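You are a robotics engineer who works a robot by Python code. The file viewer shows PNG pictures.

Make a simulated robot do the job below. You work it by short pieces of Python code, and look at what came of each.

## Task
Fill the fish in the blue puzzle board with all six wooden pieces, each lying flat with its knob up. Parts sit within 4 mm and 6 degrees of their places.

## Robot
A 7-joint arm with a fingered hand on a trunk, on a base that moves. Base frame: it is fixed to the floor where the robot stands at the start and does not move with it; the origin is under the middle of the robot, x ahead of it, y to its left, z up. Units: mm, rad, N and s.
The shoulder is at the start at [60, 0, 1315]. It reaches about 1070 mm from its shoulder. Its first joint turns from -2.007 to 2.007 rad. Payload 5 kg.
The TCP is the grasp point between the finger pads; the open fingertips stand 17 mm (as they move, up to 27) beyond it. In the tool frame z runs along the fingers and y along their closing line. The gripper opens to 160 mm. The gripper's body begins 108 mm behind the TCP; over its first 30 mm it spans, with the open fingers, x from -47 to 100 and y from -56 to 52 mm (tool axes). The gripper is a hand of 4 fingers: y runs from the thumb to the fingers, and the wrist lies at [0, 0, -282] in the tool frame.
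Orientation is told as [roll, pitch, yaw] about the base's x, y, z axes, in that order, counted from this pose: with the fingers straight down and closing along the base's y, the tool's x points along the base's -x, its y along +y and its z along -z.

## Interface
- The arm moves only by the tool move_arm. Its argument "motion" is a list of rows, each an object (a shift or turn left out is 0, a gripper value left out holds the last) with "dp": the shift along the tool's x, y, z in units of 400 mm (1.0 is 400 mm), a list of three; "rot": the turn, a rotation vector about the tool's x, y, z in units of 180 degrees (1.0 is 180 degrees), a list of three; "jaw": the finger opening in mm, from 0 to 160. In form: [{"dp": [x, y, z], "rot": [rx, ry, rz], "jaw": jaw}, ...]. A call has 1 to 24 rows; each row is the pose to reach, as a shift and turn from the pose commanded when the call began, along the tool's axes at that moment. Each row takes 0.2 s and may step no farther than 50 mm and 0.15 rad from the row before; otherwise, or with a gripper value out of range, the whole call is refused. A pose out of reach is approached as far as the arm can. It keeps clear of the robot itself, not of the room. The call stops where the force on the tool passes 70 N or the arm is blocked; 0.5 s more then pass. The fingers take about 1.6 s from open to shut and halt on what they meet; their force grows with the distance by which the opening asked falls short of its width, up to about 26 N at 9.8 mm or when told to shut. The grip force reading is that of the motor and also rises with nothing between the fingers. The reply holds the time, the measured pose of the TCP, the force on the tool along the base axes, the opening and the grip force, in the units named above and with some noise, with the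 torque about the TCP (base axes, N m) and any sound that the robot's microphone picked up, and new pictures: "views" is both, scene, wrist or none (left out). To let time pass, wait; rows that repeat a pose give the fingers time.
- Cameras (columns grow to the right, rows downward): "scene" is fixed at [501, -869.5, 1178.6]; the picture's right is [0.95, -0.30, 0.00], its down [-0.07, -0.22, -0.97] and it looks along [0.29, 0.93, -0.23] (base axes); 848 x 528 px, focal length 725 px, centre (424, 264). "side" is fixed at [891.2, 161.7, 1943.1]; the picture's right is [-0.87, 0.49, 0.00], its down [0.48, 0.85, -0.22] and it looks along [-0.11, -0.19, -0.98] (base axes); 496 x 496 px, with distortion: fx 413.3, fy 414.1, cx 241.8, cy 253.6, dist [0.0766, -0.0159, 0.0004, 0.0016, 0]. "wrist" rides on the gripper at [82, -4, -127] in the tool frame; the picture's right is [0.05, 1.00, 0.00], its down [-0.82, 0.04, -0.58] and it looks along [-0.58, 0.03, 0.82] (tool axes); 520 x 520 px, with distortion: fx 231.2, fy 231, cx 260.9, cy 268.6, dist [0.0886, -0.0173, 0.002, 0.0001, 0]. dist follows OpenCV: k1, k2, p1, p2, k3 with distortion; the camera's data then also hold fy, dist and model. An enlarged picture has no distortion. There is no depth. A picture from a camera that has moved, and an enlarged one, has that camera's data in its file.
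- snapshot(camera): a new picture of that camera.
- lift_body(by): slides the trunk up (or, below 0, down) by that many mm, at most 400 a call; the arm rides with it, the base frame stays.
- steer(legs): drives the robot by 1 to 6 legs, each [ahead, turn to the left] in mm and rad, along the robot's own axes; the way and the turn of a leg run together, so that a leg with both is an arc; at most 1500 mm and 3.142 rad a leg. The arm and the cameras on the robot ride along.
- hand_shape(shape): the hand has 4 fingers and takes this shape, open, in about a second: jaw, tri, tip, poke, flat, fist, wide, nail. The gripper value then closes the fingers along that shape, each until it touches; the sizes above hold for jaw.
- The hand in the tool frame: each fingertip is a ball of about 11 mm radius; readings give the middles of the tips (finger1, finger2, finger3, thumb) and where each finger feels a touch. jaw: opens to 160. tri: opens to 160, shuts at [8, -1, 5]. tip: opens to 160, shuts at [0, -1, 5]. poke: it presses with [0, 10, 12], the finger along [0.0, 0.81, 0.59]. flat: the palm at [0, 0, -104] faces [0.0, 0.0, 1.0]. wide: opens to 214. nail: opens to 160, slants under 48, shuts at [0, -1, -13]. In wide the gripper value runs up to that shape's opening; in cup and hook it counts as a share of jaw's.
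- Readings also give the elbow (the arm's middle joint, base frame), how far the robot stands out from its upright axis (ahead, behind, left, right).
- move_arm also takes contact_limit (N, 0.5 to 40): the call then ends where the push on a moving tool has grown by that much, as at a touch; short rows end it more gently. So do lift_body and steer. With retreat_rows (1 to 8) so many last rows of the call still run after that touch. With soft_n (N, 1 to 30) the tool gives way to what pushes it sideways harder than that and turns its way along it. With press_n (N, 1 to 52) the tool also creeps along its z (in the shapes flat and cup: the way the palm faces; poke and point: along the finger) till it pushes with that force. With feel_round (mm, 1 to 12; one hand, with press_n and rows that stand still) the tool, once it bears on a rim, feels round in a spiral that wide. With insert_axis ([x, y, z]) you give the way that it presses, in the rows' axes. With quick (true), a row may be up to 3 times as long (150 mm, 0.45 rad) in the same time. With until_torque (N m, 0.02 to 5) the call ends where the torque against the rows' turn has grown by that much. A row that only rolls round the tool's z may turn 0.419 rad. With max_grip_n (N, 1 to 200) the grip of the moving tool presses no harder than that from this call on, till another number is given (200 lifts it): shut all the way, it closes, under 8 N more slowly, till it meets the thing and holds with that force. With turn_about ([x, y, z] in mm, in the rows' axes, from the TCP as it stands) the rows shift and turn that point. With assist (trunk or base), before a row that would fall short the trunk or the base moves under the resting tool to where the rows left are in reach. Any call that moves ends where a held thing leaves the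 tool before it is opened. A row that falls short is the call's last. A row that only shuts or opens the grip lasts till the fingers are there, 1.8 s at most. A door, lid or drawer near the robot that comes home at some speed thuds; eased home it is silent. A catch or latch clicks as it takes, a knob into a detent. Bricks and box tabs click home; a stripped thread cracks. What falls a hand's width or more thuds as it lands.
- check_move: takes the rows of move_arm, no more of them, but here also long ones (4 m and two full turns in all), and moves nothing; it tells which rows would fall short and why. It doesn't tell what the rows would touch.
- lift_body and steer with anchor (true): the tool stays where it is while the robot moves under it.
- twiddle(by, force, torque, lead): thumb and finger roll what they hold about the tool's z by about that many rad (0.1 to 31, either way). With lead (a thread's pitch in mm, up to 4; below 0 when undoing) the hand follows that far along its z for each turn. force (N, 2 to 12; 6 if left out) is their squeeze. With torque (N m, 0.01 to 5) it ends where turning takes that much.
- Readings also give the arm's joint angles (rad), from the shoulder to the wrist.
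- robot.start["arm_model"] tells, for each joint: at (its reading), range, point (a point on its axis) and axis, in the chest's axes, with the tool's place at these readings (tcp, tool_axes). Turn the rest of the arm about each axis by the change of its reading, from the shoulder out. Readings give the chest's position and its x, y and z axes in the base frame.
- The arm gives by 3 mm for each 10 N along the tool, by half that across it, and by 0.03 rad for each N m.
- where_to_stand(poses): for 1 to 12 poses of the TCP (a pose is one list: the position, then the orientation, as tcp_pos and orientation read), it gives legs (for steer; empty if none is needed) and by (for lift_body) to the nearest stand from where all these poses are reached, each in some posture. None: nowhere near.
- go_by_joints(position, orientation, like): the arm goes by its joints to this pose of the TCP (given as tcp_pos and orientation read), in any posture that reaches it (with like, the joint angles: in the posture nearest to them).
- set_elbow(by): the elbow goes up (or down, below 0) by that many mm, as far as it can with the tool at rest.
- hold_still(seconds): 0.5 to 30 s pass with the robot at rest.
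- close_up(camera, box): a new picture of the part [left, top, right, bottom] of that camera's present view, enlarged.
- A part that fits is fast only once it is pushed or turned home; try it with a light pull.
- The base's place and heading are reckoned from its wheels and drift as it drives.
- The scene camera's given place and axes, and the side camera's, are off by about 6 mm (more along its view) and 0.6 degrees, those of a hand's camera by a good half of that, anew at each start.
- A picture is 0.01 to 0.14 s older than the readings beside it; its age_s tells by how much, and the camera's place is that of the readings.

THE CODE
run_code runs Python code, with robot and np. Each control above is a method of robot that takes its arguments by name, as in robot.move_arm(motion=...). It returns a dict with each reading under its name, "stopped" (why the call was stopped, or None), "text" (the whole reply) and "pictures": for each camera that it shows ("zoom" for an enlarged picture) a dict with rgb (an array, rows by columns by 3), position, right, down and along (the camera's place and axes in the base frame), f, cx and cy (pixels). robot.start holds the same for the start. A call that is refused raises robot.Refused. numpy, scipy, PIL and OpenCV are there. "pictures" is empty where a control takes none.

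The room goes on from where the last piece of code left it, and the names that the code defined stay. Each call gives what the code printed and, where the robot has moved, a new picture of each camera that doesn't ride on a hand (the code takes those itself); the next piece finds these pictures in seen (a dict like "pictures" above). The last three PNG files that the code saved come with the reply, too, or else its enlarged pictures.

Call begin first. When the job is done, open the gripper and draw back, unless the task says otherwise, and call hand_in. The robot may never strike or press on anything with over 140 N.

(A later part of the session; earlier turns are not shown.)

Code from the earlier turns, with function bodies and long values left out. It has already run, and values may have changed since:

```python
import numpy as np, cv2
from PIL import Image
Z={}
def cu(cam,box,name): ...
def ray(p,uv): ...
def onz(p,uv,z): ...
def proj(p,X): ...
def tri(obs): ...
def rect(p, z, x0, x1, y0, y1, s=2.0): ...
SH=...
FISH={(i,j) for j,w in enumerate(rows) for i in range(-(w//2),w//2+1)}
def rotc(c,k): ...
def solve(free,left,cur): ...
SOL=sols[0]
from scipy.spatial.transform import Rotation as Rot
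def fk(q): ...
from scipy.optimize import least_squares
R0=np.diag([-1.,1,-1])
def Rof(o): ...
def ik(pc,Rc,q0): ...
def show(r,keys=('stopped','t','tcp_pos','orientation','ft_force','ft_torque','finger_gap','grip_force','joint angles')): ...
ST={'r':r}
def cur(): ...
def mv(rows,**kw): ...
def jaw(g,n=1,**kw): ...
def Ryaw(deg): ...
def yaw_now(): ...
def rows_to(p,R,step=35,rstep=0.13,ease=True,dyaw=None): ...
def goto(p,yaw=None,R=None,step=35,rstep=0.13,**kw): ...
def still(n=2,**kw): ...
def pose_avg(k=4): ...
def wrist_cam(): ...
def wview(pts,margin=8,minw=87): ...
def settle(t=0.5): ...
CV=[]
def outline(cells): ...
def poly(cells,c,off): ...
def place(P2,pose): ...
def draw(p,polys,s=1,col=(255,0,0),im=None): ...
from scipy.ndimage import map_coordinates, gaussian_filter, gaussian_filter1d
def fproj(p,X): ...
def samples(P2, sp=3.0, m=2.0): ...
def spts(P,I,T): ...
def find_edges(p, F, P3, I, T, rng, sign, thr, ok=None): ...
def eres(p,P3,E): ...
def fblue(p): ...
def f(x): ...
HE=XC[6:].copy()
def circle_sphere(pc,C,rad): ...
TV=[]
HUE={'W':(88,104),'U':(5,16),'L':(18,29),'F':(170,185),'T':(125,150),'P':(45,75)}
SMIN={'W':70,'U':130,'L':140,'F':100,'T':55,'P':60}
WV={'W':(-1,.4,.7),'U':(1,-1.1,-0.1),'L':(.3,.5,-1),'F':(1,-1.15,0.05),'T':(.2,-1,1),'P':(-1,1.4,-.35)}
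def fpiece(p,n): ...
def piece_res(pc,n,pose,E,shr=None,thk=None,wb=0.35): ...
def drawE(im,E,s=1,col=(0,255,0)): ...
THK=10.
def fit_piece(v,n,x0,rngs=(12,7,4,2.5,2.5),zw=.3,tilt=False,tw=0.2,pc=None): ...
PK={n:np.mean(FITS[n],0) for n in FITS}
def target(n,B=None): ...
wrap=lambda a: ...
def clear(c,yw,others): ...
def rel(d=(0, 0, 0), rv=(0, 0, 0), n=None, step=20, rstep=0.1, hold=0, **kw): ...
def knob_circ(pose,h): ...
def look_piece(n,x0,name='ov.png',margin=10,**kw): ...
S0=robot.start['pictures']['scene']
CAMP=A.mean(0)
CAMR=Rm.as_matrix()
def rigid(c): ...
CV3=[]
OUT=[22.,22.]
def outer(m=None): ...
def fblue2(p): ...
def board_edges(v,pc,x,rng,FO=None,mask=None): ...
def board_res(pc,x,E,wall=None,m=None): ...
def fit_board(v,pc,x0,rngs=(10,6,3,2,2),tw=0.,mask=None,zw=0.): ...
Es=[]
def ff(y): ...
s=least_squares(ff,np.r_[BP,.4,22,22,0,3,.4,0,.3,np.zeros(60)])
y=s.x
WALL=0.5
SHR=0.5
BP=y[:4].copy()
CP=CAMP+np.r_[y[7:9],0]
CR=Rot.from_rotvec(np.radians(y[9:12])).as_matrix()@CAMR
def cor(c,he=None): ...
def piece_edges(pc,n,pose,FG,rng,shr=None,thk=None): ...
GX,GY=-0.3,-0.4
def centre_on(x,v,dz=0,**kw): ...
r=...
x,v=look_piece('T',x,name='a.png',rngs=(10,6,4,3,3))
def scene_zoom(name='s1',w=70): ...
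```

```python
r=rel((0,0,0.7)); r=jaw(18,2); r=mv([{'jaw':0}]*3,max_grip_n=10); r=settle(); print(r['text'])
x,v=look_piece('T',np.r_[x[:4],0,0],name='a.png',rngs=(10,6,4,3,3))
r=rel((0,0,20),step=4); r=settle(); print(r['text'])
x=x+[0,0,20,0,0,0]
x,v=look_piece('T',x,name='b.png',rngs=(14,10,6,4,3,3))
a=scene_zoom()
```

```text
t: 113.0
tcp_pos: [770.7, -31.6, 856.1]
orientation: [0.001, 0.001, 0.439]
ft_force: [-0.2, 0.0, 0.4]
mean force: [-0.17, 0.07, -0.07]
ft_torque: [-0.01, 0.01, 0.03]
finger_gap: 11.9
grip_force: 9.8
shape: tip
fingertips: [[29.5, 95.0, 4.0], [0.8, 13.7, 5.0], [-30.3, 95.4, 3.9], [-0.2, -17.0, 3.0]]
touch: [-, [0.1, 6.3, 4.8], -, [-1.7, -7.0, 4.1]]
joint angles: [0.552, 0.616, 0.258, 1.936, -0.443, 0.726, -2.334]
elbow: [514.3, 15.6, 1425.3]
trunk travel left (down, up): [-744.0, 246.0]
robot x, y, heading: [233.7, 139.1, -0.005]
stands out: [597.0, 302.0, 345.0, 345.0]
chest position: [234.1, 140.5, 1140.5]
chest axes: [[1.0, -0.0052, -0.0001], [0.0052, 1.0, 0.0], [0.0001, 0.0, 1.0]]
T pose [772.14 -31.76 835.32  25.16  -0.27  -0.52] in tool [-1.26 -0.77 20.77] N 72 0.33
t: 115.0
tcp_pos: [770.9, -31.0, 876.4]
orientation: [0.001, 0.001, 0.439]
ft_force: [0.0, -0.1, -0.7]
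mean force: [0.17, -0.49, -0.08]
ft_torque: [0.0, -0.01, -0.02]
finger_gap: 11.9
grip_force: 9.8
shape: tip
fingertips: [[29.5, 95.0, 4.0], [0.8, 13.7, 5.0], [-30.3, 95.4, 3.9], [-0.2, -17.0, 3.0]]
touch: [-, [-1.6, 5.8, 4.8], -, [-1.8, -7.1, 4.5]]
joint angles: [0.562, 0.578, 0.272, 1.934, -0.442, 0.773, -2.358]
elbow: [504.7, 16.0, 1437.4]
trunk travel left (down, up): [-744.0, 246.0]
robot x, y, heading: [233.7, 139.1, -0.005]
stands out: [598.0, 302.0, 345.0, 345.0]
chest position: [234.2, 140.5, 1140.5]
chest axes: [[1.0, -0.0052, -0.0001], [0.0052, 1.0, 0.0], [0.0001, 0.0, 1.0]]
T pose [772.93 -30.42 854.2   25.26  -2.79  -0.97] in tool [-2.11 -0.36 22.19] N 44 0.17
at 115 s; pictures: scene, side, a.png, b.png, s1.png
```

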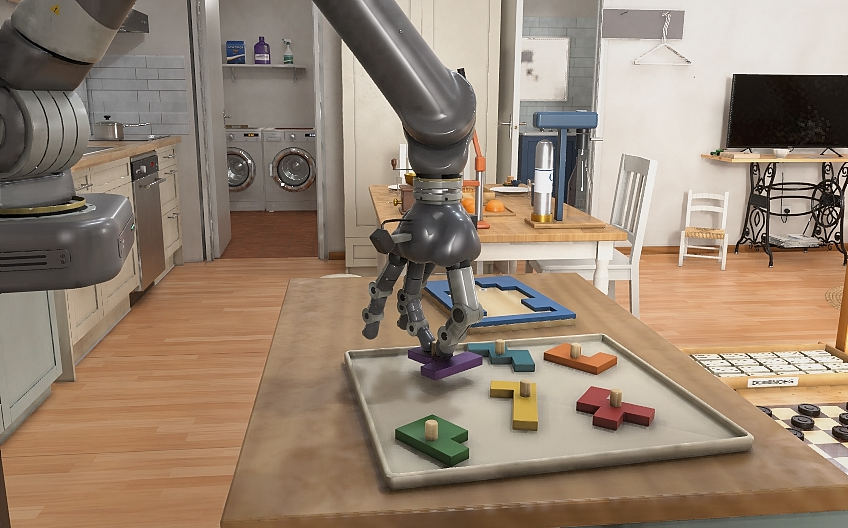

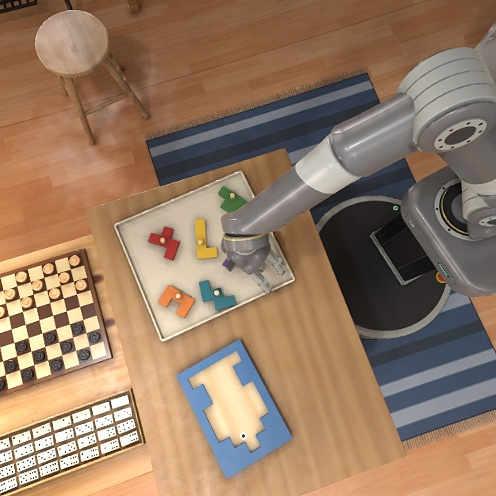

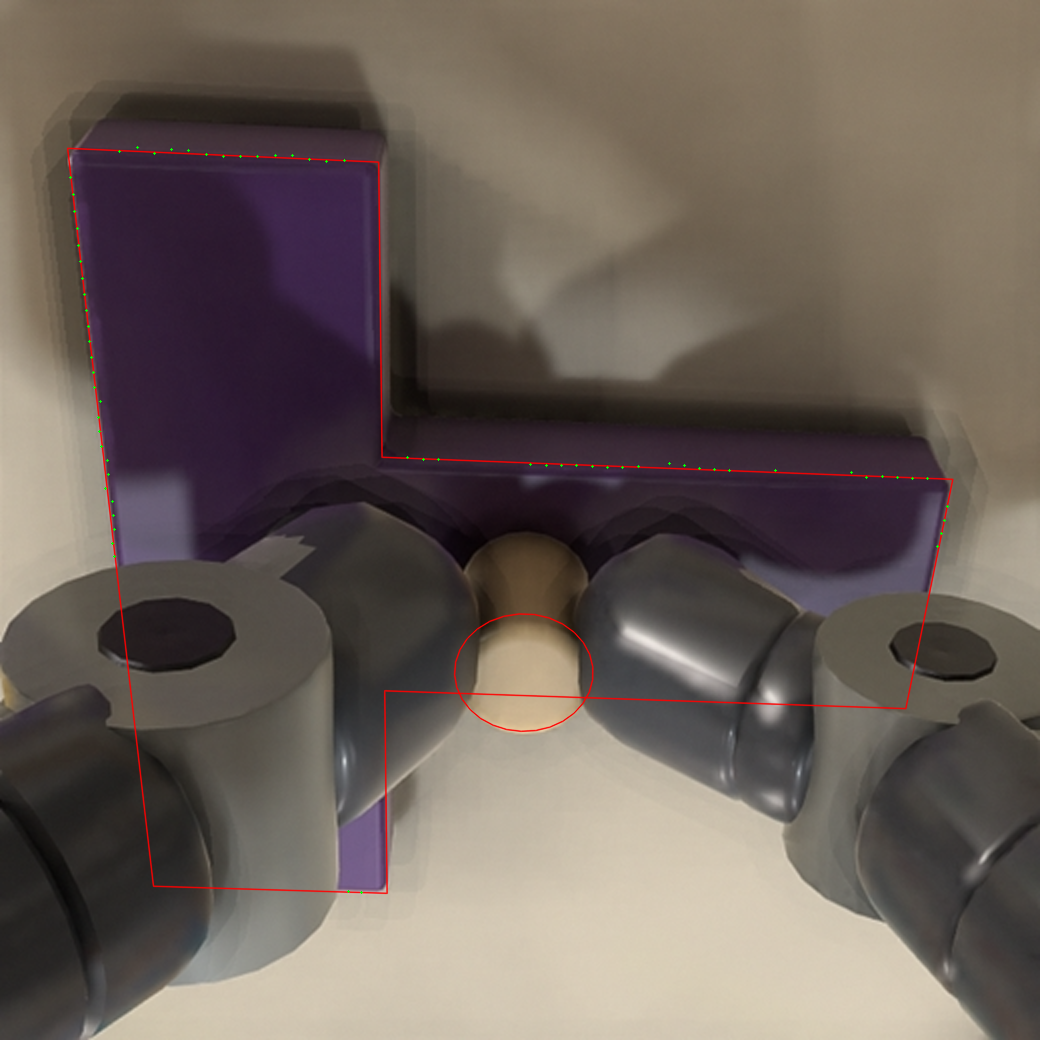

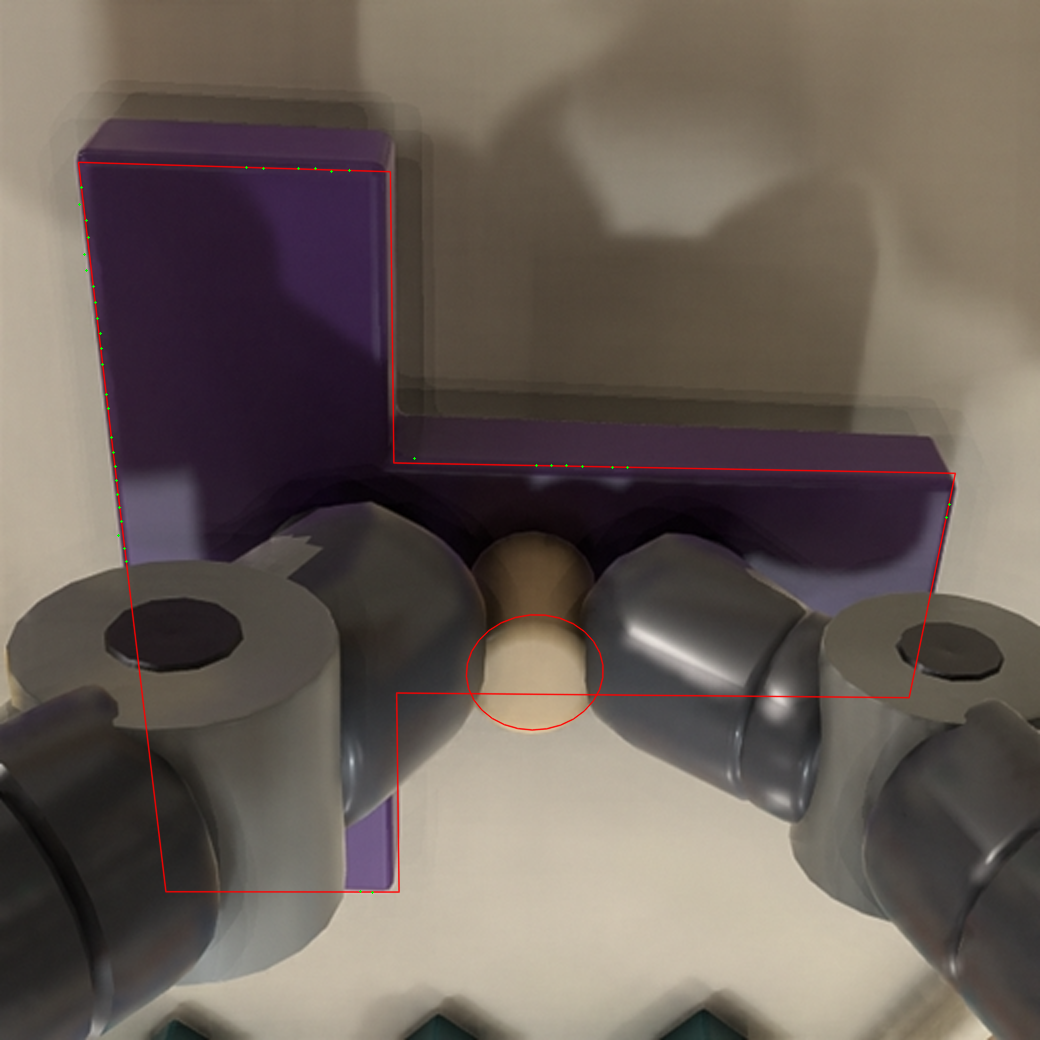

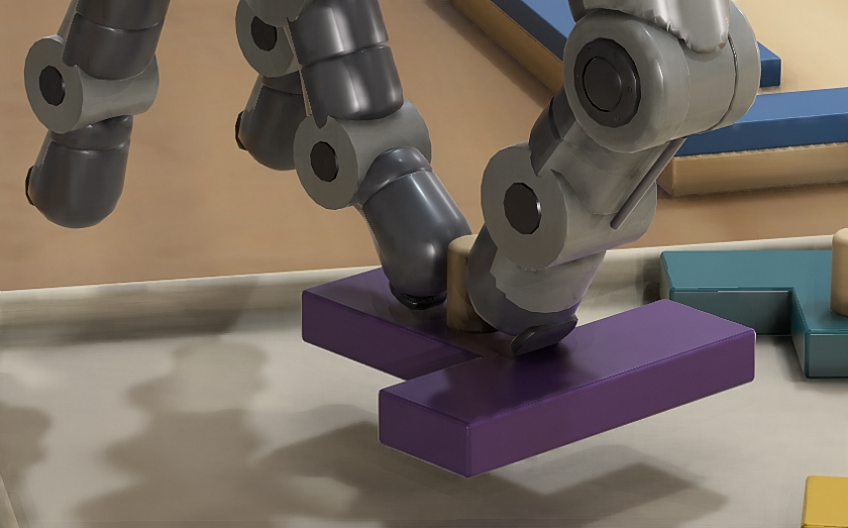

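```python
RR=1.0
def Rpose(x):
    R=Rot.from_euler('z',x[3],degrees=True).as_matrix()
    return Rot.from_euler('xy',x[4:6],degrees=True).as_matrix()@R if len(x)>4 else R
def sil_pts(pc,n,x,I,T,bot=None,rr=None,shr=None,thk=None):
    rr=RR if rr is None else rr; shr=SHR if shr is None else shr; thk=THK if thk is None else thk
    P=place(poly(SH[n],28,-shr-rr),x); up=Rpose(x)[:,2]
    X=spts(P,I,T); d=P[(I+1)%len(P)]-P[I]; d/=np.linalg.norm(d,axis=1,keepdims=True); out=np.cross(d,up)
    if bot is None: bot=((pc['position']-X)*out).sum(1)>0
    X=X-np.where(bot,thk-rr,rr)[:,None]*up
    m=np.cross(d,X-pc['position']); m/=np.linalg.norm(m,axis=1,keepdims=True); m*=np.sign((m*out).sum(1))[:,None]
    return X+rr*m,d,m,bot
def sil_edges(pc,n,x,FG,rng,mask=None):
    F,G,ok=FG; I,T=samples(poly(SH[n],28,-SHR-RR),1.2,1.5)
    X,d,m,bot=sil_pts(pc,n,x,I,T)
    u=fproj(pc,X); t=fproj(pc,X+d)-u; t/=np.linalg.norm(t,axis=1,keepdims=True); nn=np.c_[t[:,1],-t[:,0]]
    nn*=np.sign(((fproj(pc,X+m)-u)*nn).sum(1))[:,None]
    s=np.arange(-rng-3,rng+3.01,0.25); rgb=pc['rgb'].astype(float)
    def prof(A):
        o=0
        for k in (-2,-1,0,1,2):
            Q=u[:,None]+nn[:,None]*s[None,:,None]+t[:,None]*k
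            o=o+map_coordinates(A,[Q[...,1]-.5,Q[...,0]-.5],order=1,mode='nearest')/5
        return o
    g=-gaussian_filter1d(prof(G),4,axis=1,order=1)*4; g[:,:12]=0; g[:,-12:]=0
    j=g.argmax(1); gm=g.max(1); r_=np.arange(len(j))
    C=np.stack([prof(rgb[...,k]) for k in range(3)],-1); gc=np.linalg.norm(gaussian_filter1d(C,3,axis=1,order=1)*4,axis=2)
    gw=np.where(np.abs(np.arange(len(s))[None]-j[:,None])<=7,gc,0); j2=gw.argmax(1)
    pk=(np.abs(j2-j)<7)&(gw.max(1)>5); jj=np.where(pk,j2,j)
    e=u+nn*s[jj][:,None]; H,W=F.shape
    smp=lambda A,q:map_coordinates(A.astype(float),[q[:,1]-.5,q[:,0]-.5],order=0,mode='nearest')
    good=(gm>4)&(j>12)&(j<len(s)-13)&(e>4).all(1)&(e[:,0]<W-4)&(e[:,1]<H-4)&((smp(ok,e-3*nn)+smp(ok,e-5*nn))>.5)&(smp(ok,e+4*nn)<.5)
    if mask is not None: good&=(smp(mask,e)<.5)
    return I[good],T[good],e[good],nn[good],bot[good]
def sil_res(pc,n,x,E,**kw):
    X=sil_pts(pc,n,x,E[0],E[1],E[4],**kw)[0]; return ((fproj(pc,X)-E[2])*E[3]).sum(1)
def fpiece(p,n):
    a=cv2.GaussianBlur(p['rgb'].astype(float),(0,0),.5); F=a@np.array(WV[n])
    hsv=cv2.cvtColor(cv2.GaussianBlur(p['rgb'],(0,0),1),cv2.COLOR_RGB2HSV).astype(int); h=hsv[...,0]
    if n=='F': h=np.where(h<90,h+180,h)
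    ok=(h>=HUE[n][0])&(h<=HUE[n][1])&(hsv[...,1]>SMIN[n])&(hsv[...,2]>15)
    return F,F/(a.sum(2)+30)*330,ok
HUE['T']=(125,165); SMIN['T']=45
def fit_piece(v,n,x0,rngs=(12,7,4,2.5,2.5),zw=.3,tw=0.3,pc=None,mask=None):
    if pc is None: pc=cor(v)
    FG=fpiece(v,n); x=np.array(x0,float); x0=x.copy()
    for rng in rngs:
        E=sil_edges(pc,n,x,FG,rng,mask)
        def f(y):
            r=sil_res(pc,n,y,E); k=max(.5,rng/5); r=np.sign(r)*k*np.sqrt(np.log1p((r/k)**2))
            r=[r,[(max(zw,5) if rng>4 else zw)*(y[2]-x0[2])]]
            if len(y)>4: r.append((max(tw,5) if rng>4 else tw)*(y[4:6]-x0[4:6]))
            return np.concatenate(r)
        s=least_squares(f,x); x=s.x
    return x,(E,),len(E[0]),np.median(np.abs(s.fun))
# fit edge radius, shrink, thickness on the survey views
DD=[]
for vv in TV:
    n=vv['n']; x0=[731.9,-85.7,835,20.8] if n=='T' else [*PK[n][:2],835,PK[n][3]]
    xx,E,N,m=fit_piece(vv,n,x0,rngs=(14,8,5,3,3)); print(n,xx.round(2),N,round(m,2)); DD.append((cor(vv),n,xx,E[0]))
def f(y): return np.concatenate([sil_res(pc,n,y[3+4*i:7+4*i],E,rr=y[0],shr=y[1],thk=y[2]) for i,(pc,n,_,E) in enumerate(DD)])
s=least_squares(f,np.r_[1,.5,10,np.concatenate([d[2] for d in DD])],loss='cauchy',f_scale=.4); print(s.x[:3],s.x[3:].reshape(-1,4)[:,2].round(1),np.median(np.abs(s.fun)))
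x,v=look_piece('T',[772.3,-31.2,855.6,25.2,0,0],name='b.png',rngs=(12,8,5,3,3),margin=14)
```

```text
W [875.73   8.46 834.54 -15.57] 165 0.22
U [965.84 -33.67 836.77  30.49] 232 0.24
L [ 848.66 -134.04  835.03  -24.1 ] 242 0.58
F [ 934.55 -188.05  835.75   42.63] 163 0.26
T [731.67 -85.04 834.66  20.79] 202 0.17
P [ 712.27 -210.34  831.16   25.96] 190 0.19
T [730.86 -85.68 835.16  20.89] 246 0.26
P [ 710.57 -210.35  835.9    26.13] 128 0.16
L [ 848.67 -134.33  835.46  -24.52] 255 0.23
F [ 934.88 -188.08  836.9    42.35] 178 0.37
W [875.36   7.53 832.28 -15.12] 223 0.42
U [967.27 -33.49 834.63  30.35] 250 0.23
[ 1.02161787  0.43557017 11.24505467] [834.2 835.5 833.7 834.5 834.4 830.4 834.8 834.9 835.1 835.2 831.9 833.7] 0.16402233339947903
T pose [772.6  -32.05 854.49  25.76   2.49  -2.18] in tool [-1.11 -1.7  21.91] N 122 0.14
at 115 s; pictures: b.png
```

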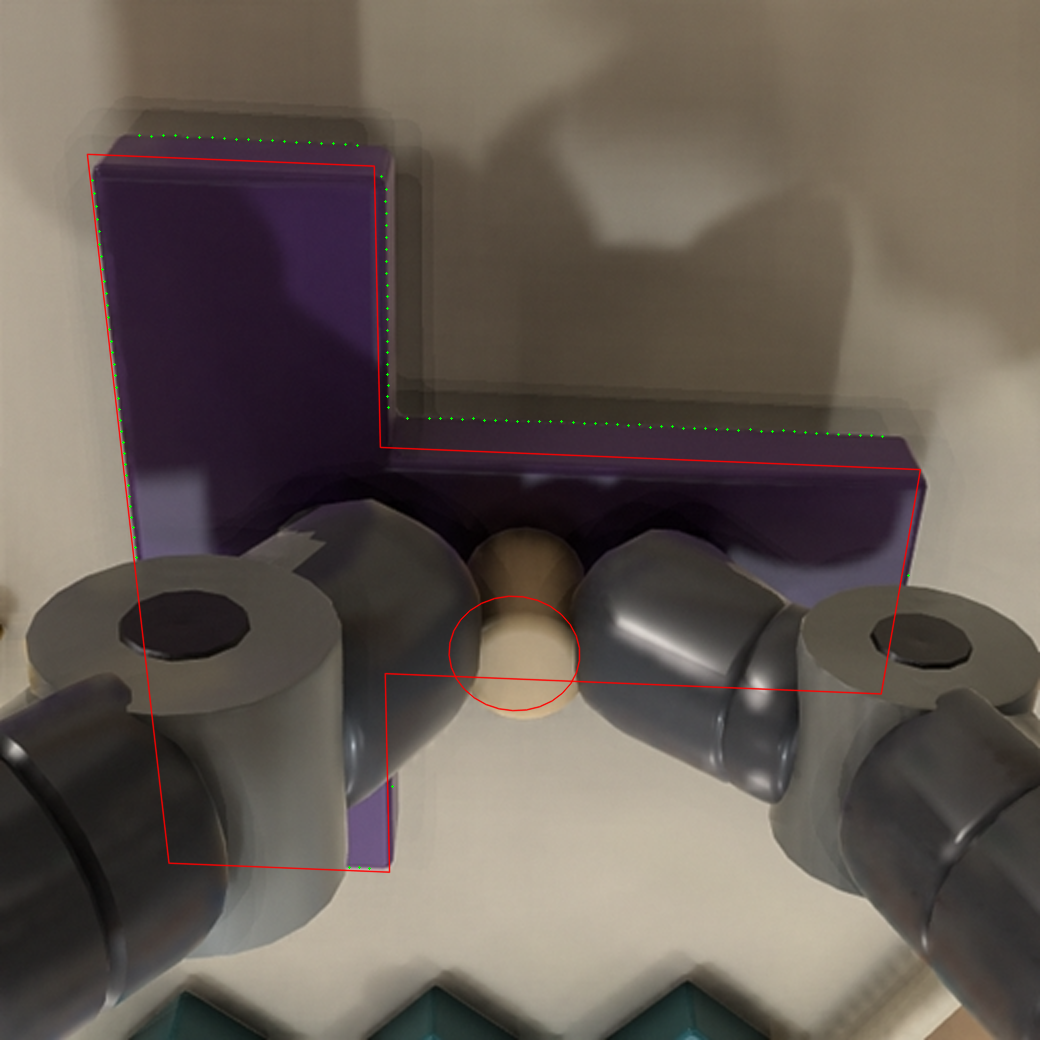

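```python
sv=Z['s1']; FG=fpiece(sv,'T')
kn=onz(sv,[(468,424)],850)[0]; print(kn)
xs=np.r_[779,-32,850,25.2]; 
c0=place(poly(SH['T'],28,-.5),xs); u=fproj(sv,c0); print(u.round())
i0=np.argmin(np.linalg.norm(c0[:,:2]-kn[:2],axis=1)); xs[:2]+=kn[:2]-c0[i0,:2]
THK=11.5
y=np.r_[xs,THK]
for rng in (10,6,4,3,3):
    THK=y[4]; E=sil_edges(sv,'T',y[:4],FG,rng)
    s=least_squares(lambda y:np.r_[sil_res(sv,'T',y[:4],E,thk=y[4]),.1*(y[2]-850)],y,loss='cauchy',f_scale=max(.5,rng/5)); y=s.x
print(y.round(2),len(E[0]),np.median(np.abs(s.fun)))
Image.fromarray(drawE(draw(sv,[place(poly(SH['T'],28,-.5),y[:4])],s=2),[E],2)).save('a.png')
for THK in (11,12):
    xx,E,N,m=fit_piece(v,'T',[772.3,-31.2,855.6,25.2,0,0],rngs=(8,5,3,3),tw=10,zw=.1); p,R=v['tcp']; print(THK,xx.round(2),(R.T@(xx[:3]-p)).round(2),N,round(m,2))
x,v=look_piece('T',[772.3,-31.2,855.6,25.2,0,0],name='b.png',rngs=(8,5,3,3),margin=14,tw=3)
```

```text
[763.23509224 -83.13057384 850.        ]
[[455. 433.]
 [740. 334.]
 [648. 302.]
 [556. 333.]
 [378. 267.]
 [287. 296.]
 [464. 364.]
 [364. 397.]]
[784.44 -27.79 849.54  23.84  11.95] 158 0.04627940572506759
11 [772.23 -31.35 856.    25.2   -0.01  -0.03] [-1.08 -0.91 20.39] 108 0.22
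12 [772.55 -31.25 856.11  25.07  -0.    -0.02] [-1.41 -0.95 20.29] 107 0.13
T pose [772.54 -31.25 856.11  25.05  -0.02  -0.11] in tool [-1.4  -0.94 20.29] N 107 0.05
at 115 s; pictures: a.png, b.png
```

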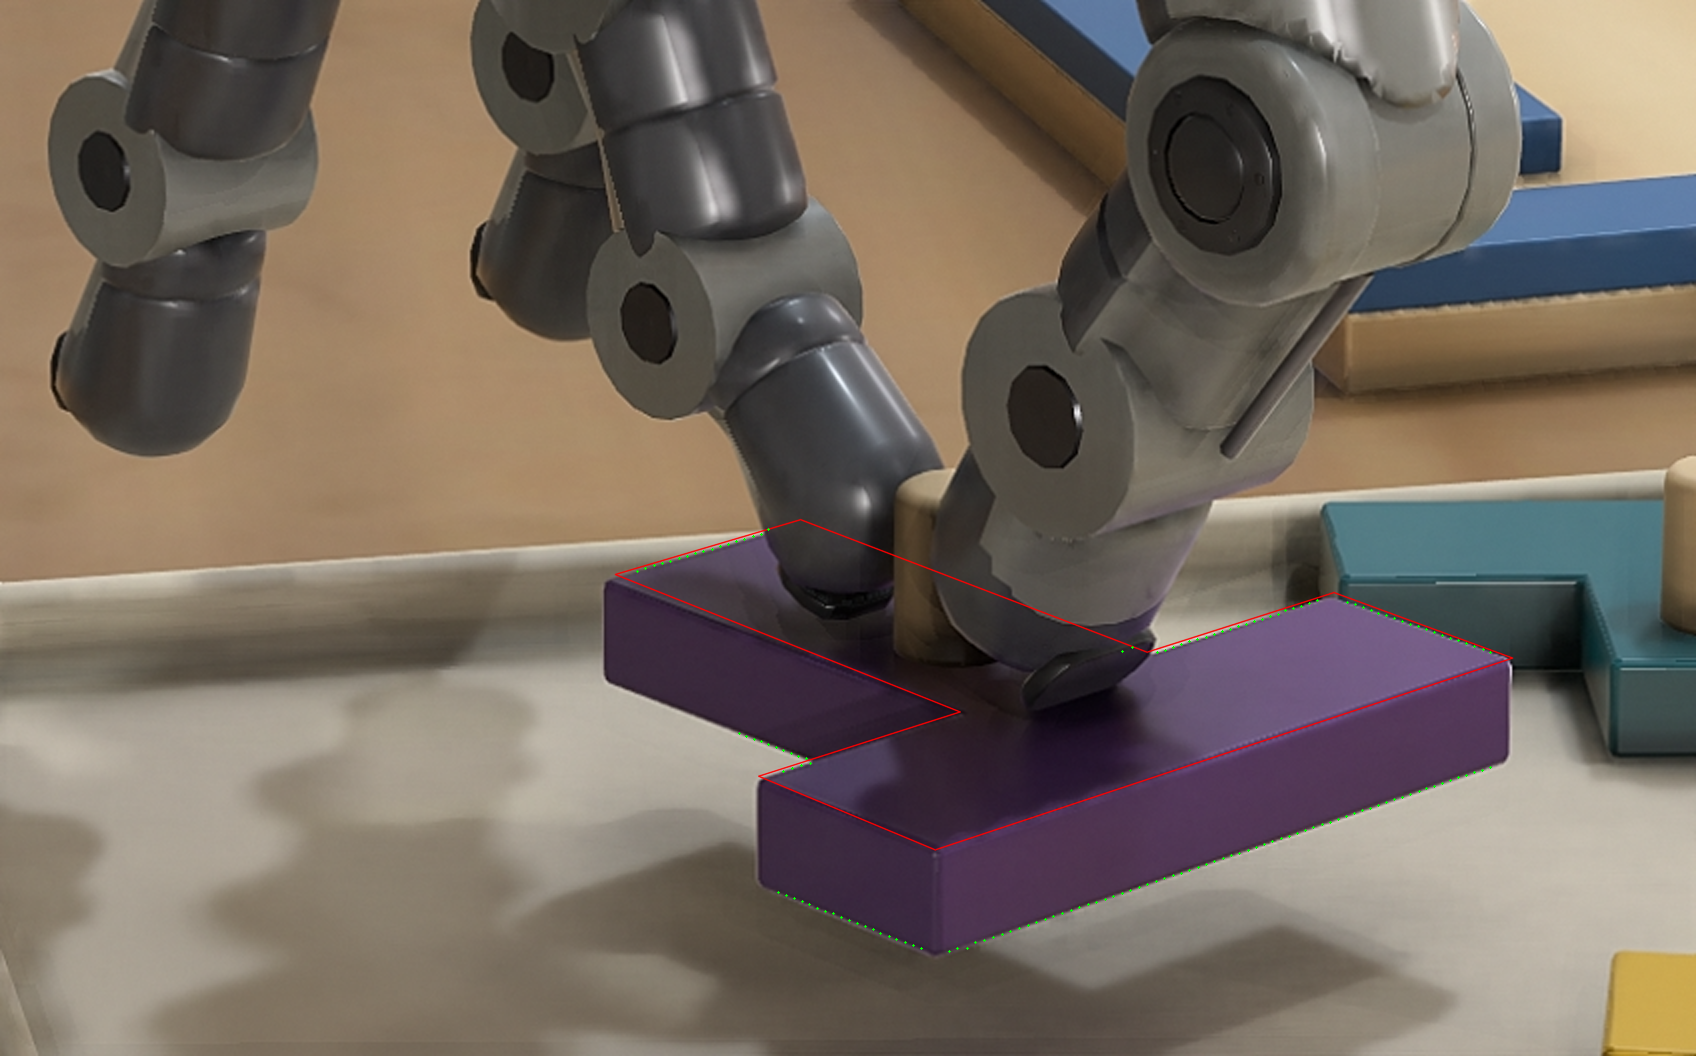

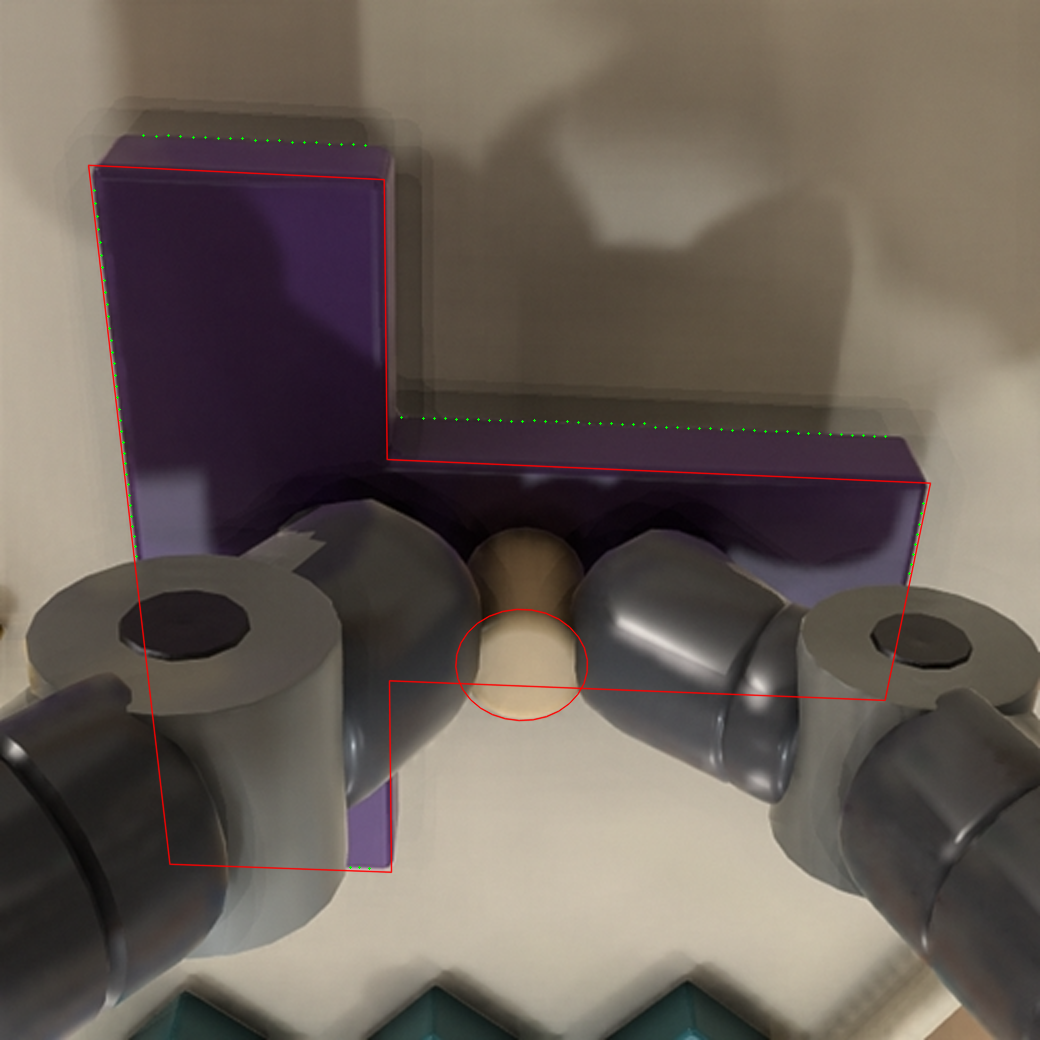

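```python
THK=12.
def to_tool(x,v):
    p,R=v['tcp']; return R.T@(x[:3]-p),R.T@Rpose(x)
def from_tool(h,pr=None):
    p,R=cur() if pr is None else pr; M=R@h[1]; e=Rot.from_matrix(M).as_euler('zxy',degrees=True)
    return np.r_[p+R@h[0],e]
PLACED={}
def prism_mask(pc,n,x,grow=2):
    m=np.zeros(pc['rgb'].shape[:2],np.uint8); P=place(poly(SH[n],28,-SHR),x); up=Rpose(x)[:,2]
    for h in np.linspace(0,THK,7): cv2.fillPoly(m,[np.round(fproj(pc,P-h*up)).astype(np.int32)],1)
    return cv2.dilate(m,np.ones((2*grow+1,2*grow+1),np.uint8))
def fit_board_multi(vs,x0,objs,rngs=(12,7,4,2.5,2),tw=3.):
    pcs=[cor(v) for v in vs]; FO=[fblue2(v) for v in vs]; x=np.array(x0,float); x0=x.copy()
    ms=[np.max([prism_mask(pc,n,xx) for n,xx in objs],0) if objs else None for pc in pcs]
    for rng in rngs:
        Es=[board_edges(v,pc,x,rng,fo,m) for v,pc,fo,m in zip(vs,pcs,FO,ms)]
        def f(y):
            r=np.concatenate([board_res(pc,y,E) for pc,E in zip(pcs,Es)]); k=max(.4,rng/5); r=np.sign(r)*k*np.sqrt(np.log1p((r/k)**2))
            return np.r_[r,(2 if rng>4 else .1)*(y[2]-x0[2]),(20 if rng>4 else tw)*(y[4:6]-x0[4:6])]
        s=least_squares(f,x); x=s.x
    return x,Es,len(s.fun),np.median(np.abs(s.fun))
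def target6(n,B):
    k,o=SOL[n]; X=place(np.array([o])*28.,B)[0]; return np.r_[X,B[3]+90*k,B[4:6]]
def measure(n,save=True,tw=2.,free=False):
    global H
    x0=from_tool(H); p,R=cur()
    v1=wview(place(poly(SH[n],28,0),x0),margin=22)
    box=[60,20,460,420]
    z=dict(robot.close_up(camera='wrist',box=box)['pictures']['zoom']); z['tcp']=cur(); v2=z
    x,E,N,m=fit_piece(v1,n,x0,rngs=(8,5,3,3),tw=tw,zw=2.)
    B,Es,NB,mb=fit_board_multi([v1,v2],np.r_[BP,0,0],[(n,x)]+list(PLACED.items()))
    RB=Rpose(B); t=target6(n,B); e=RB.T@(x[:3]-t[:3]); er=Rot.from_matrix(Rpose(x)@Rpose(t).T).as_rotvec(degrees=True)
    ht=to_tool(x,v1)
    print(f"{n} err xy {e[:2].round(2)} bottom over rim {e[2]-THK:.2f} rot {er.round(2)} | in tool {ht[0].round(2)} dR {np.degrees(Rot.from_matrix(ht[1]@H[1].T).as_rotvec()).round(2)} N {N} {m:.2f} | board {B.round(2)} N {NB} {mb:.2f}")
    if save:
        ims=[]
        for v,Eb in zip((v1,v2),Es):
            pc=cor(v); im=draw(pc,[place(poly(SH[n],28,-SHR),x)],s=2)
            im=draw(pc,[place(poly(SH[n],28,0),t)],s=2,im=im,col=(255,255,255)); im=drawE(im,Eb,2,(255,255,0))
            if v is v1: im=drawE(im,E,2)
            ims.append(im)
        Image.fromarray(ims[0]).save('m1.png'); Image.fromarray(ims[1]).save('m2.png')
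    return dict(e=e,er=er,x=x,B=B,t=t,v=(v1,v2),h=ht,N=N)
def tcp_for(n,zbottom,yaw_hint):
    t=target(n); Rt=Rpose(t); R=Rt@H[1].T
    yw=np.degrees(Rot.from_matrix(R@R0.T).as_euler('xyz'))[2]; yw=yaw_hint+wrap(yw-yaw_hint); R=Ryaw(yw)
    return np.r_[t[:2],t[2]+zbottom+THK]-R@H[0],yw
H=to_tool(x,v)
pt,yw=tcp_for('T',12,0); print(pt,yw)
r=rel((0,0,35),step=10)
r=goto((pt[0],pt[1],912),yw,step=22); show(r)
r=goto(pt,yw,step=10); r=settle(); show(r)
M=measure('T')
```

```text
[999.75877982 205.54717946 881.34476181] -0.05533832664710303
{'stopped': None, 't': 119.7, 'tcp_pos': [998.7, 205.3, 912.6], 'orientation': [-0.003, -0.002, 0.005], 'ft_force': [-0.4, -0.3, 0.0], 'ft_torque': [0.03, 0.0, -0.03], 'finger_gap': 11.9, 'grip_force': 9.9, 'joint angles': [-0.002, 0.958, 0.187, 1.084, -0.541, 1.312, -1.763]}
{'stopped': None, 't': 121.4, 'tcp_pos': [1000.1, 205.0, 881.3], 'orientation': [-0.001, -0.002, -0.003], 'ft_force': [-0.1, -1.0, -0.9], 'ft_torque': [-0.01, 0.01, -0.02], 'finger_gap': 11.9, 'grip_force': 10.2, 'joint angles': [-0.002, 1.002, 0.187, 1.084, -0.529, 1.26, -1.733]}
T err xy [0.92 0.05] bottom over rim 11.55 rot [-0.52 -0.41 -0.2 ] | in tool [-1.61 -0.95 20.62] dR [ 0.2  -0.11  0.09] N 57 0.03 | board [972.72 176.12 837.09  -0.18   0.14   0.04] N 244 0.09
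at 121 s; pictures: scene, side, m1.png, m2.png
```

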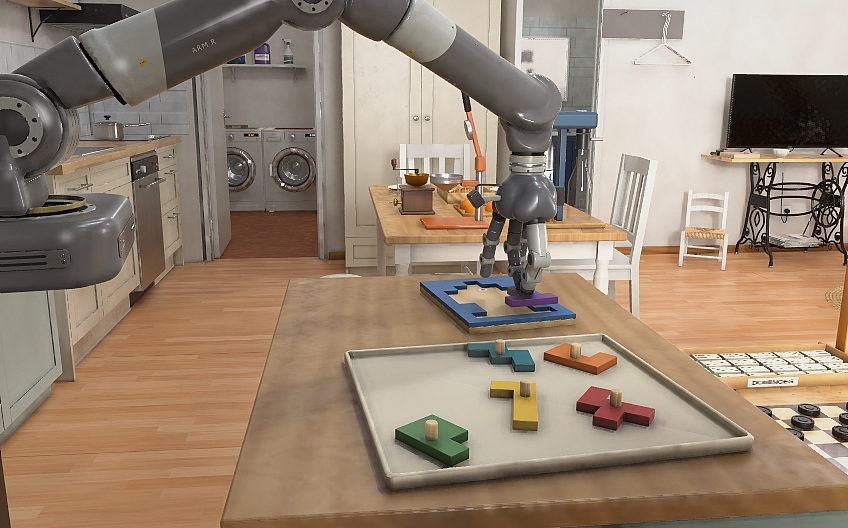

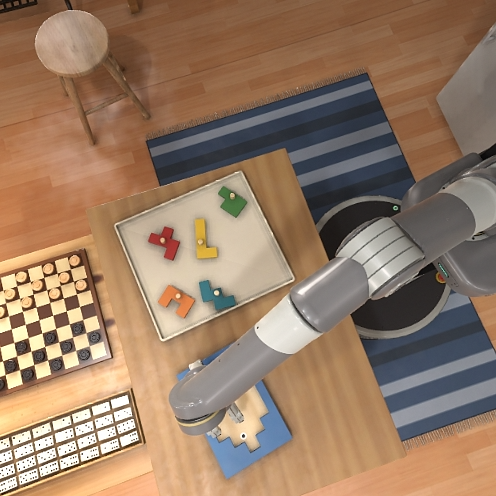

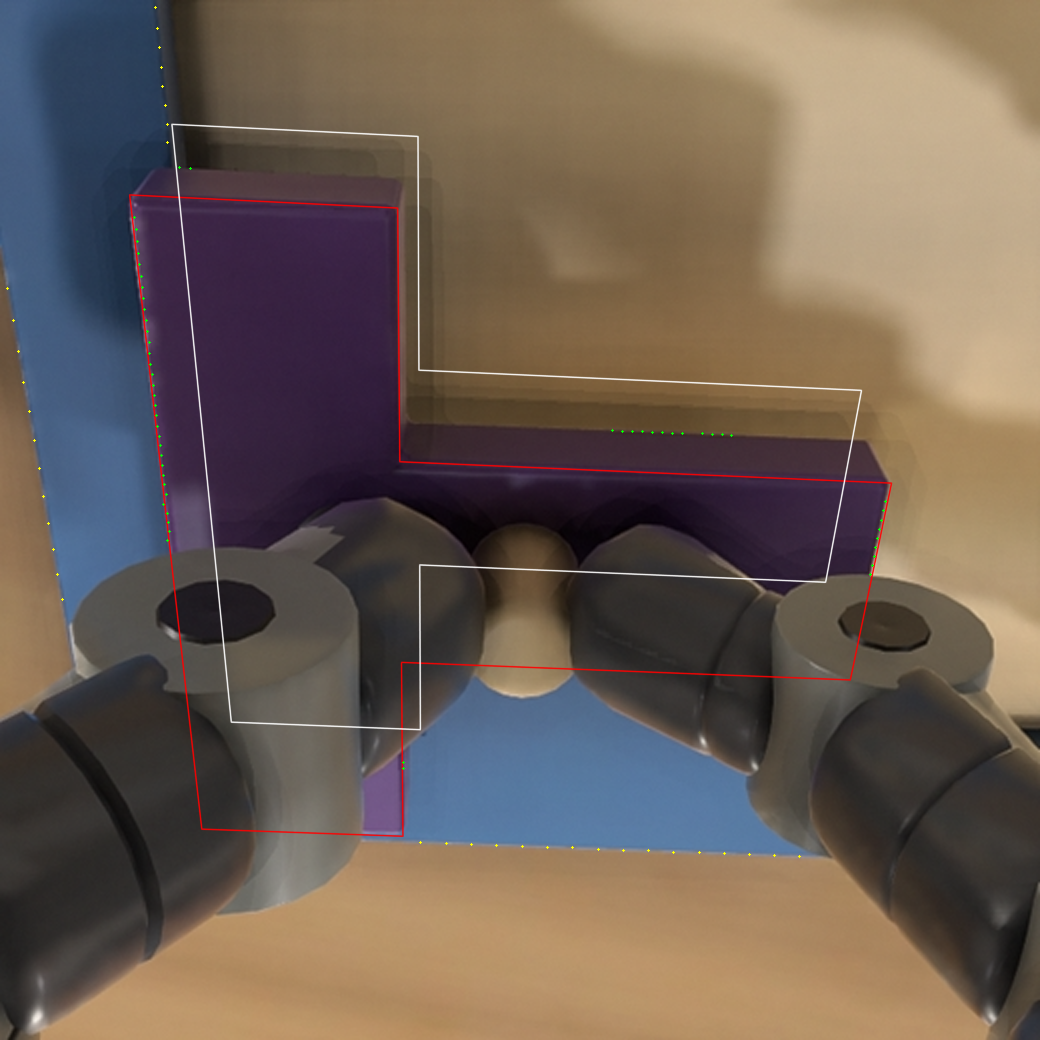

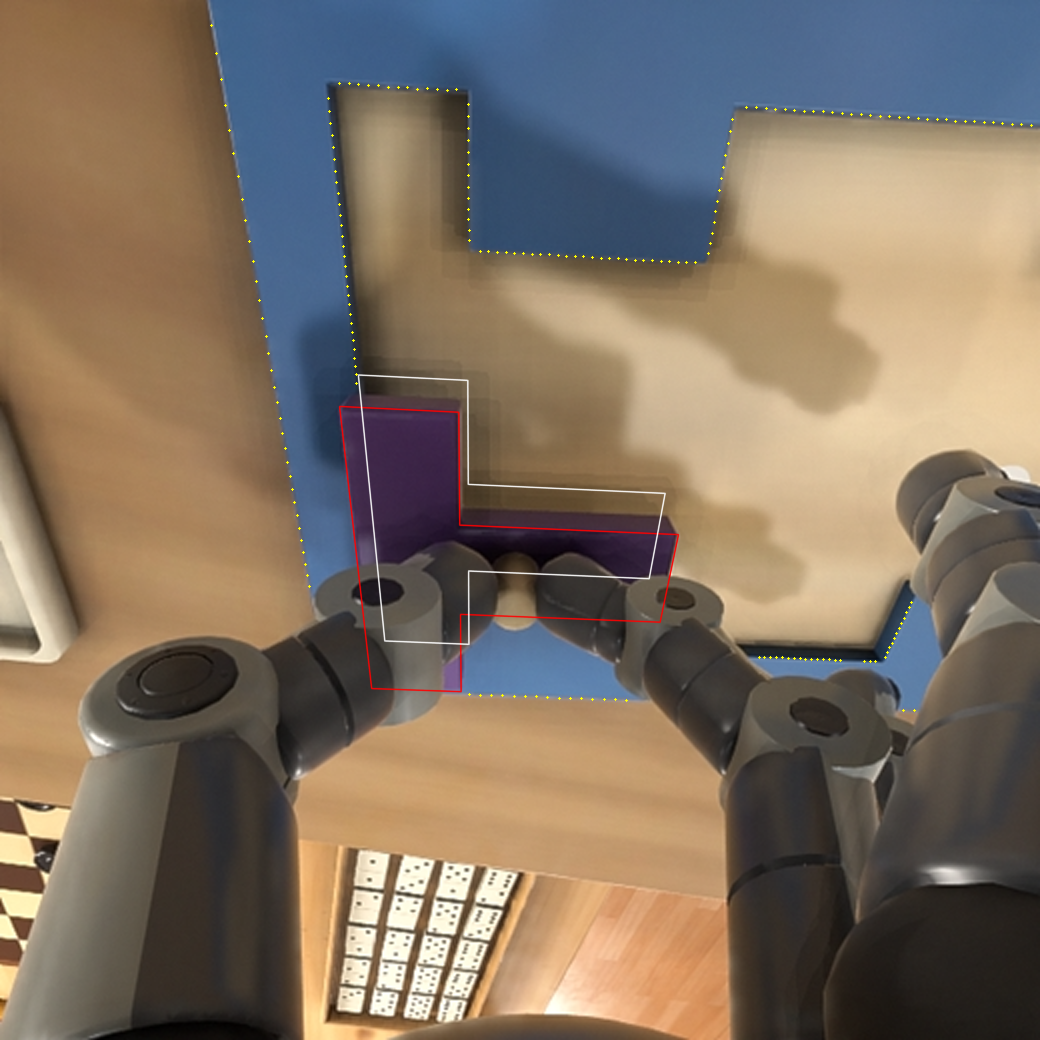

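```python
HUE['T']=(125,176); SMIN['T']=40
def correct(M,zb=None,tilt=True,gain=1.0):
    RB=Rpose(M['B']); e=M['e']; er=M['er'].copy()
    if not tilt: er[:2]=0
    d=-RB@np.r_[e[:2]*gain,0 if zb is None else e[2]-THK-zb]
    p,R=cur(); arm=R@H[0]
    d=d-np.cross(np.radians(-er),arm)
    r=rel(d,-er,step=3); return settle()
r=correct(M,3.0); M=measure('T',save=False)
r=correct(M,1.5,tilt=False); M=measure('T'); print(r['mean force'])
```

```text
T err xy [0.33 0.65] bottom over rim 3.55 rot [-0.12 -0.21 -0.14] | in tool [-1.64 -0.9  20.65] dR [ 0.4  -0.24  0.04] N 111 0.22 | board [972.85 176.36 836.51  -0.19   0.11   0.16] N 229 0.11
T err xy [ 0.17 -0.29] bottom over rim 1.23 rot [-0.11 -0.09 -0.12] | in tool [-1.66 -0.89 20.71] dR [ 0.41 -0.16  0.02] N 108 0.24 | board [973.04 176.09 836.95  -0.18   0.09   0.13] N 232 0.12
[-0.1, 0.13, -0.18]
at 124 s; pictures: scene, side, m1.png, m2.png
```

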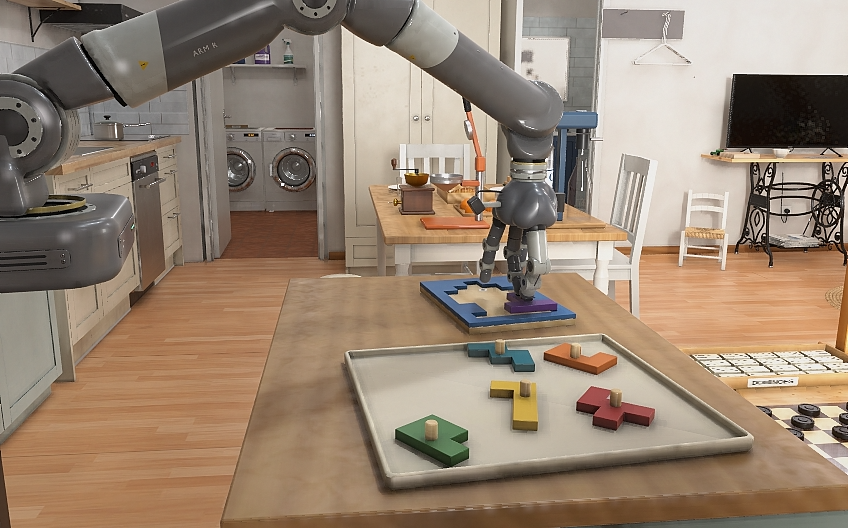

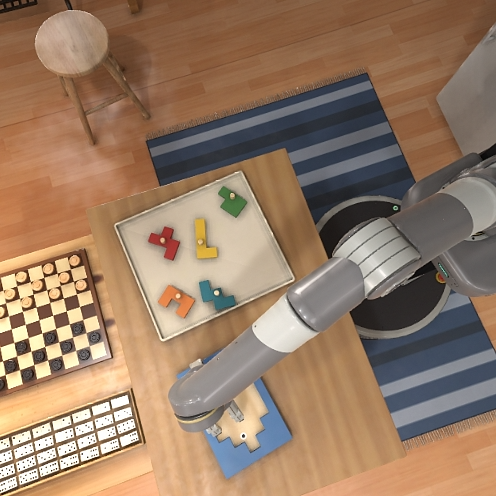

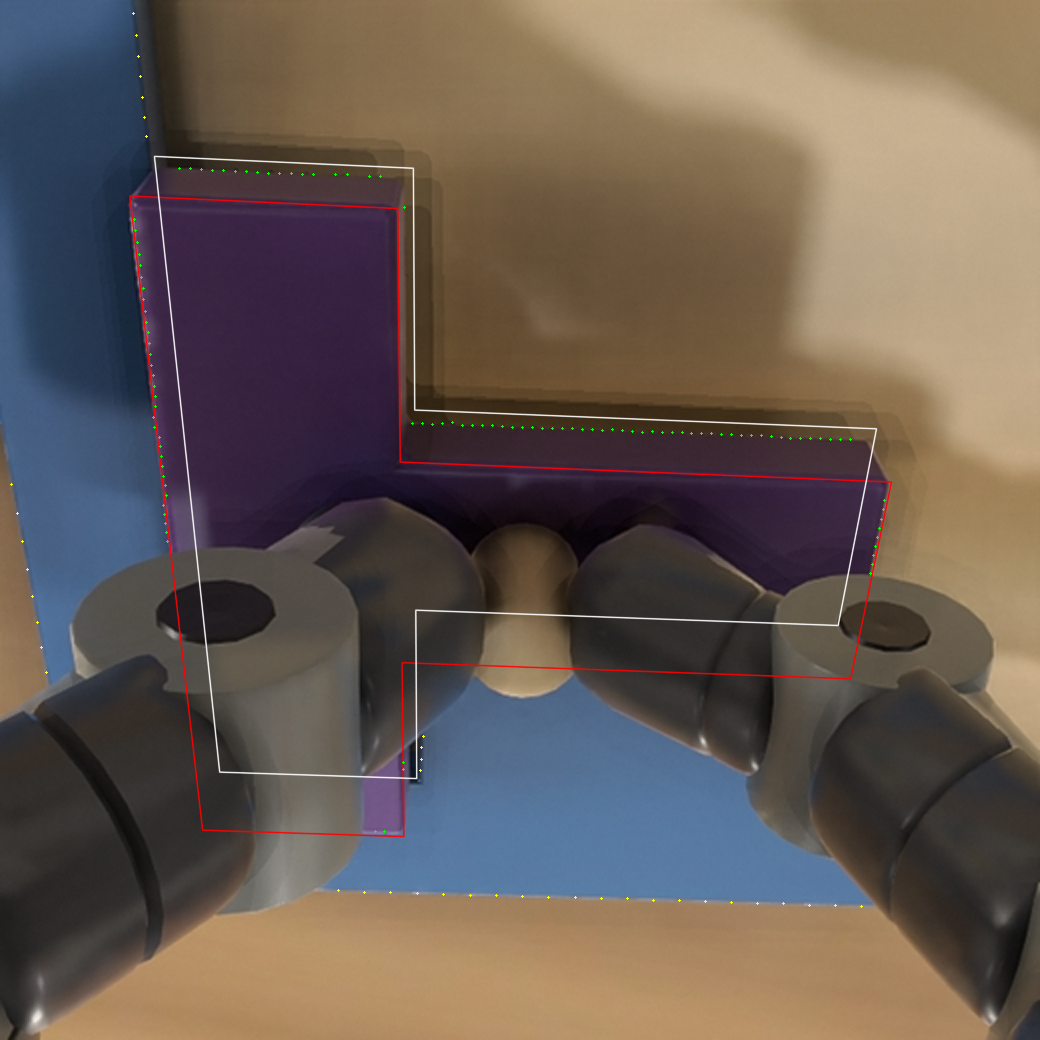

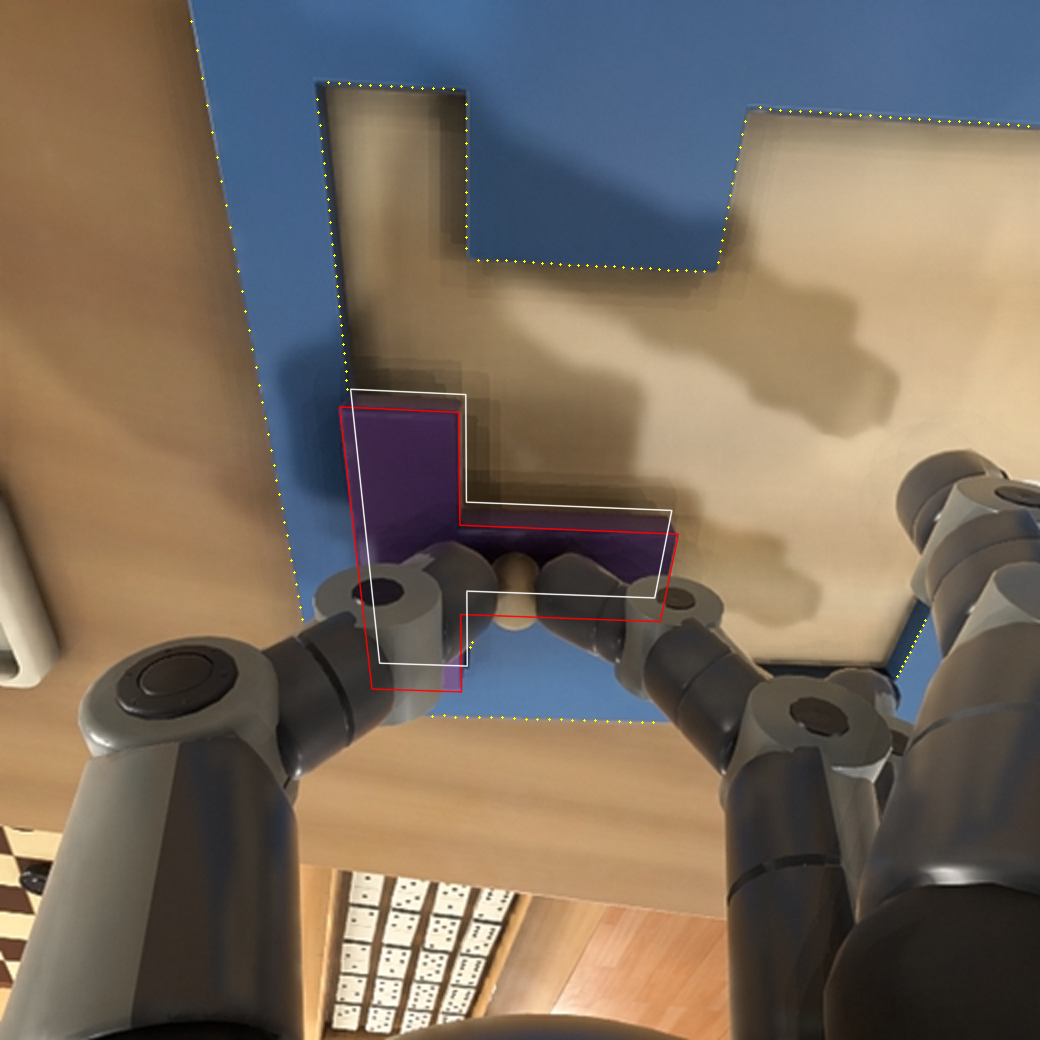

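```python
def lower(total,step=1.5,flim=1.2):
    s=0
    while s<total-1e-6:
        d=min(step,total-s); r=rel((0,0,-d)); r=settle(); s+=d
        f=np.array(r['mean force']); print(f"down {s:.1f} z {r['tcp_pos'][2]} F {f} gap {r['finger_gap']}")
        if np.linalg.norm(f)>flim or r['stopped']: break
    return s
s=lower(4.5); M=measure('T',save=False)
if np.linalg.norm(ST['r']['mean force'])<1.2:
    r=correct(M,None,tilt=False,gain=.7); s=lower(7,1.0)
M=measure('T'); a=scene_zoom(w=70)
```

```text
down 1.5 z 868.7 F [ 0.37 -0.07 -0.43] gap 10.5
down 3.0 z 869.0 F [-0.16 -0.46 -0.15] gap 10.5
down 4.5 z 867.3 F [-0.17  0.04 -0.13] gap 10.5
T err xy [ 0.59 -0.22] bottom over rim -3.49 rot [ 0.25 -0.17 -0.22] | in tool [-1.67 -1.02 20.97] dR [ 0.05 -0.23  0.12] N 113 0.24 | board [973.04 176.49 837.83  -0.18   0.09   0.14] N 228 0.11
down 1.0 z 865.1 F [ 0.08  0.43 -0.23] gap 10.5
down 2.0 z 865.1 F [ 0.03 -0.23  0.65] gap 10.5
down 3.0 z 863.6 F [-0.09 -0.11  0.27] gap 10.5
down 4.0 z 863.7 F [-0.18 -0.11 -0.44] gap 10.5
down 5.0 z 861.0 F [-0.1  -0.65  1.25] gap 10.2
T err xy [ 0.01 -0.45] bottom over rim -8.15 rot [-0.18 -0.07 -0.15] | in tool [-1.78 -1.14 21.11] dR [ 0.43 -0.11  0.51] N 87 0.22 | board [973.2  176.38 836.01  -0.18   0.08   0.04] N 232 0.11
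at 132 s; pictures: scene, side, m1.png, m2.png, s1.png
```

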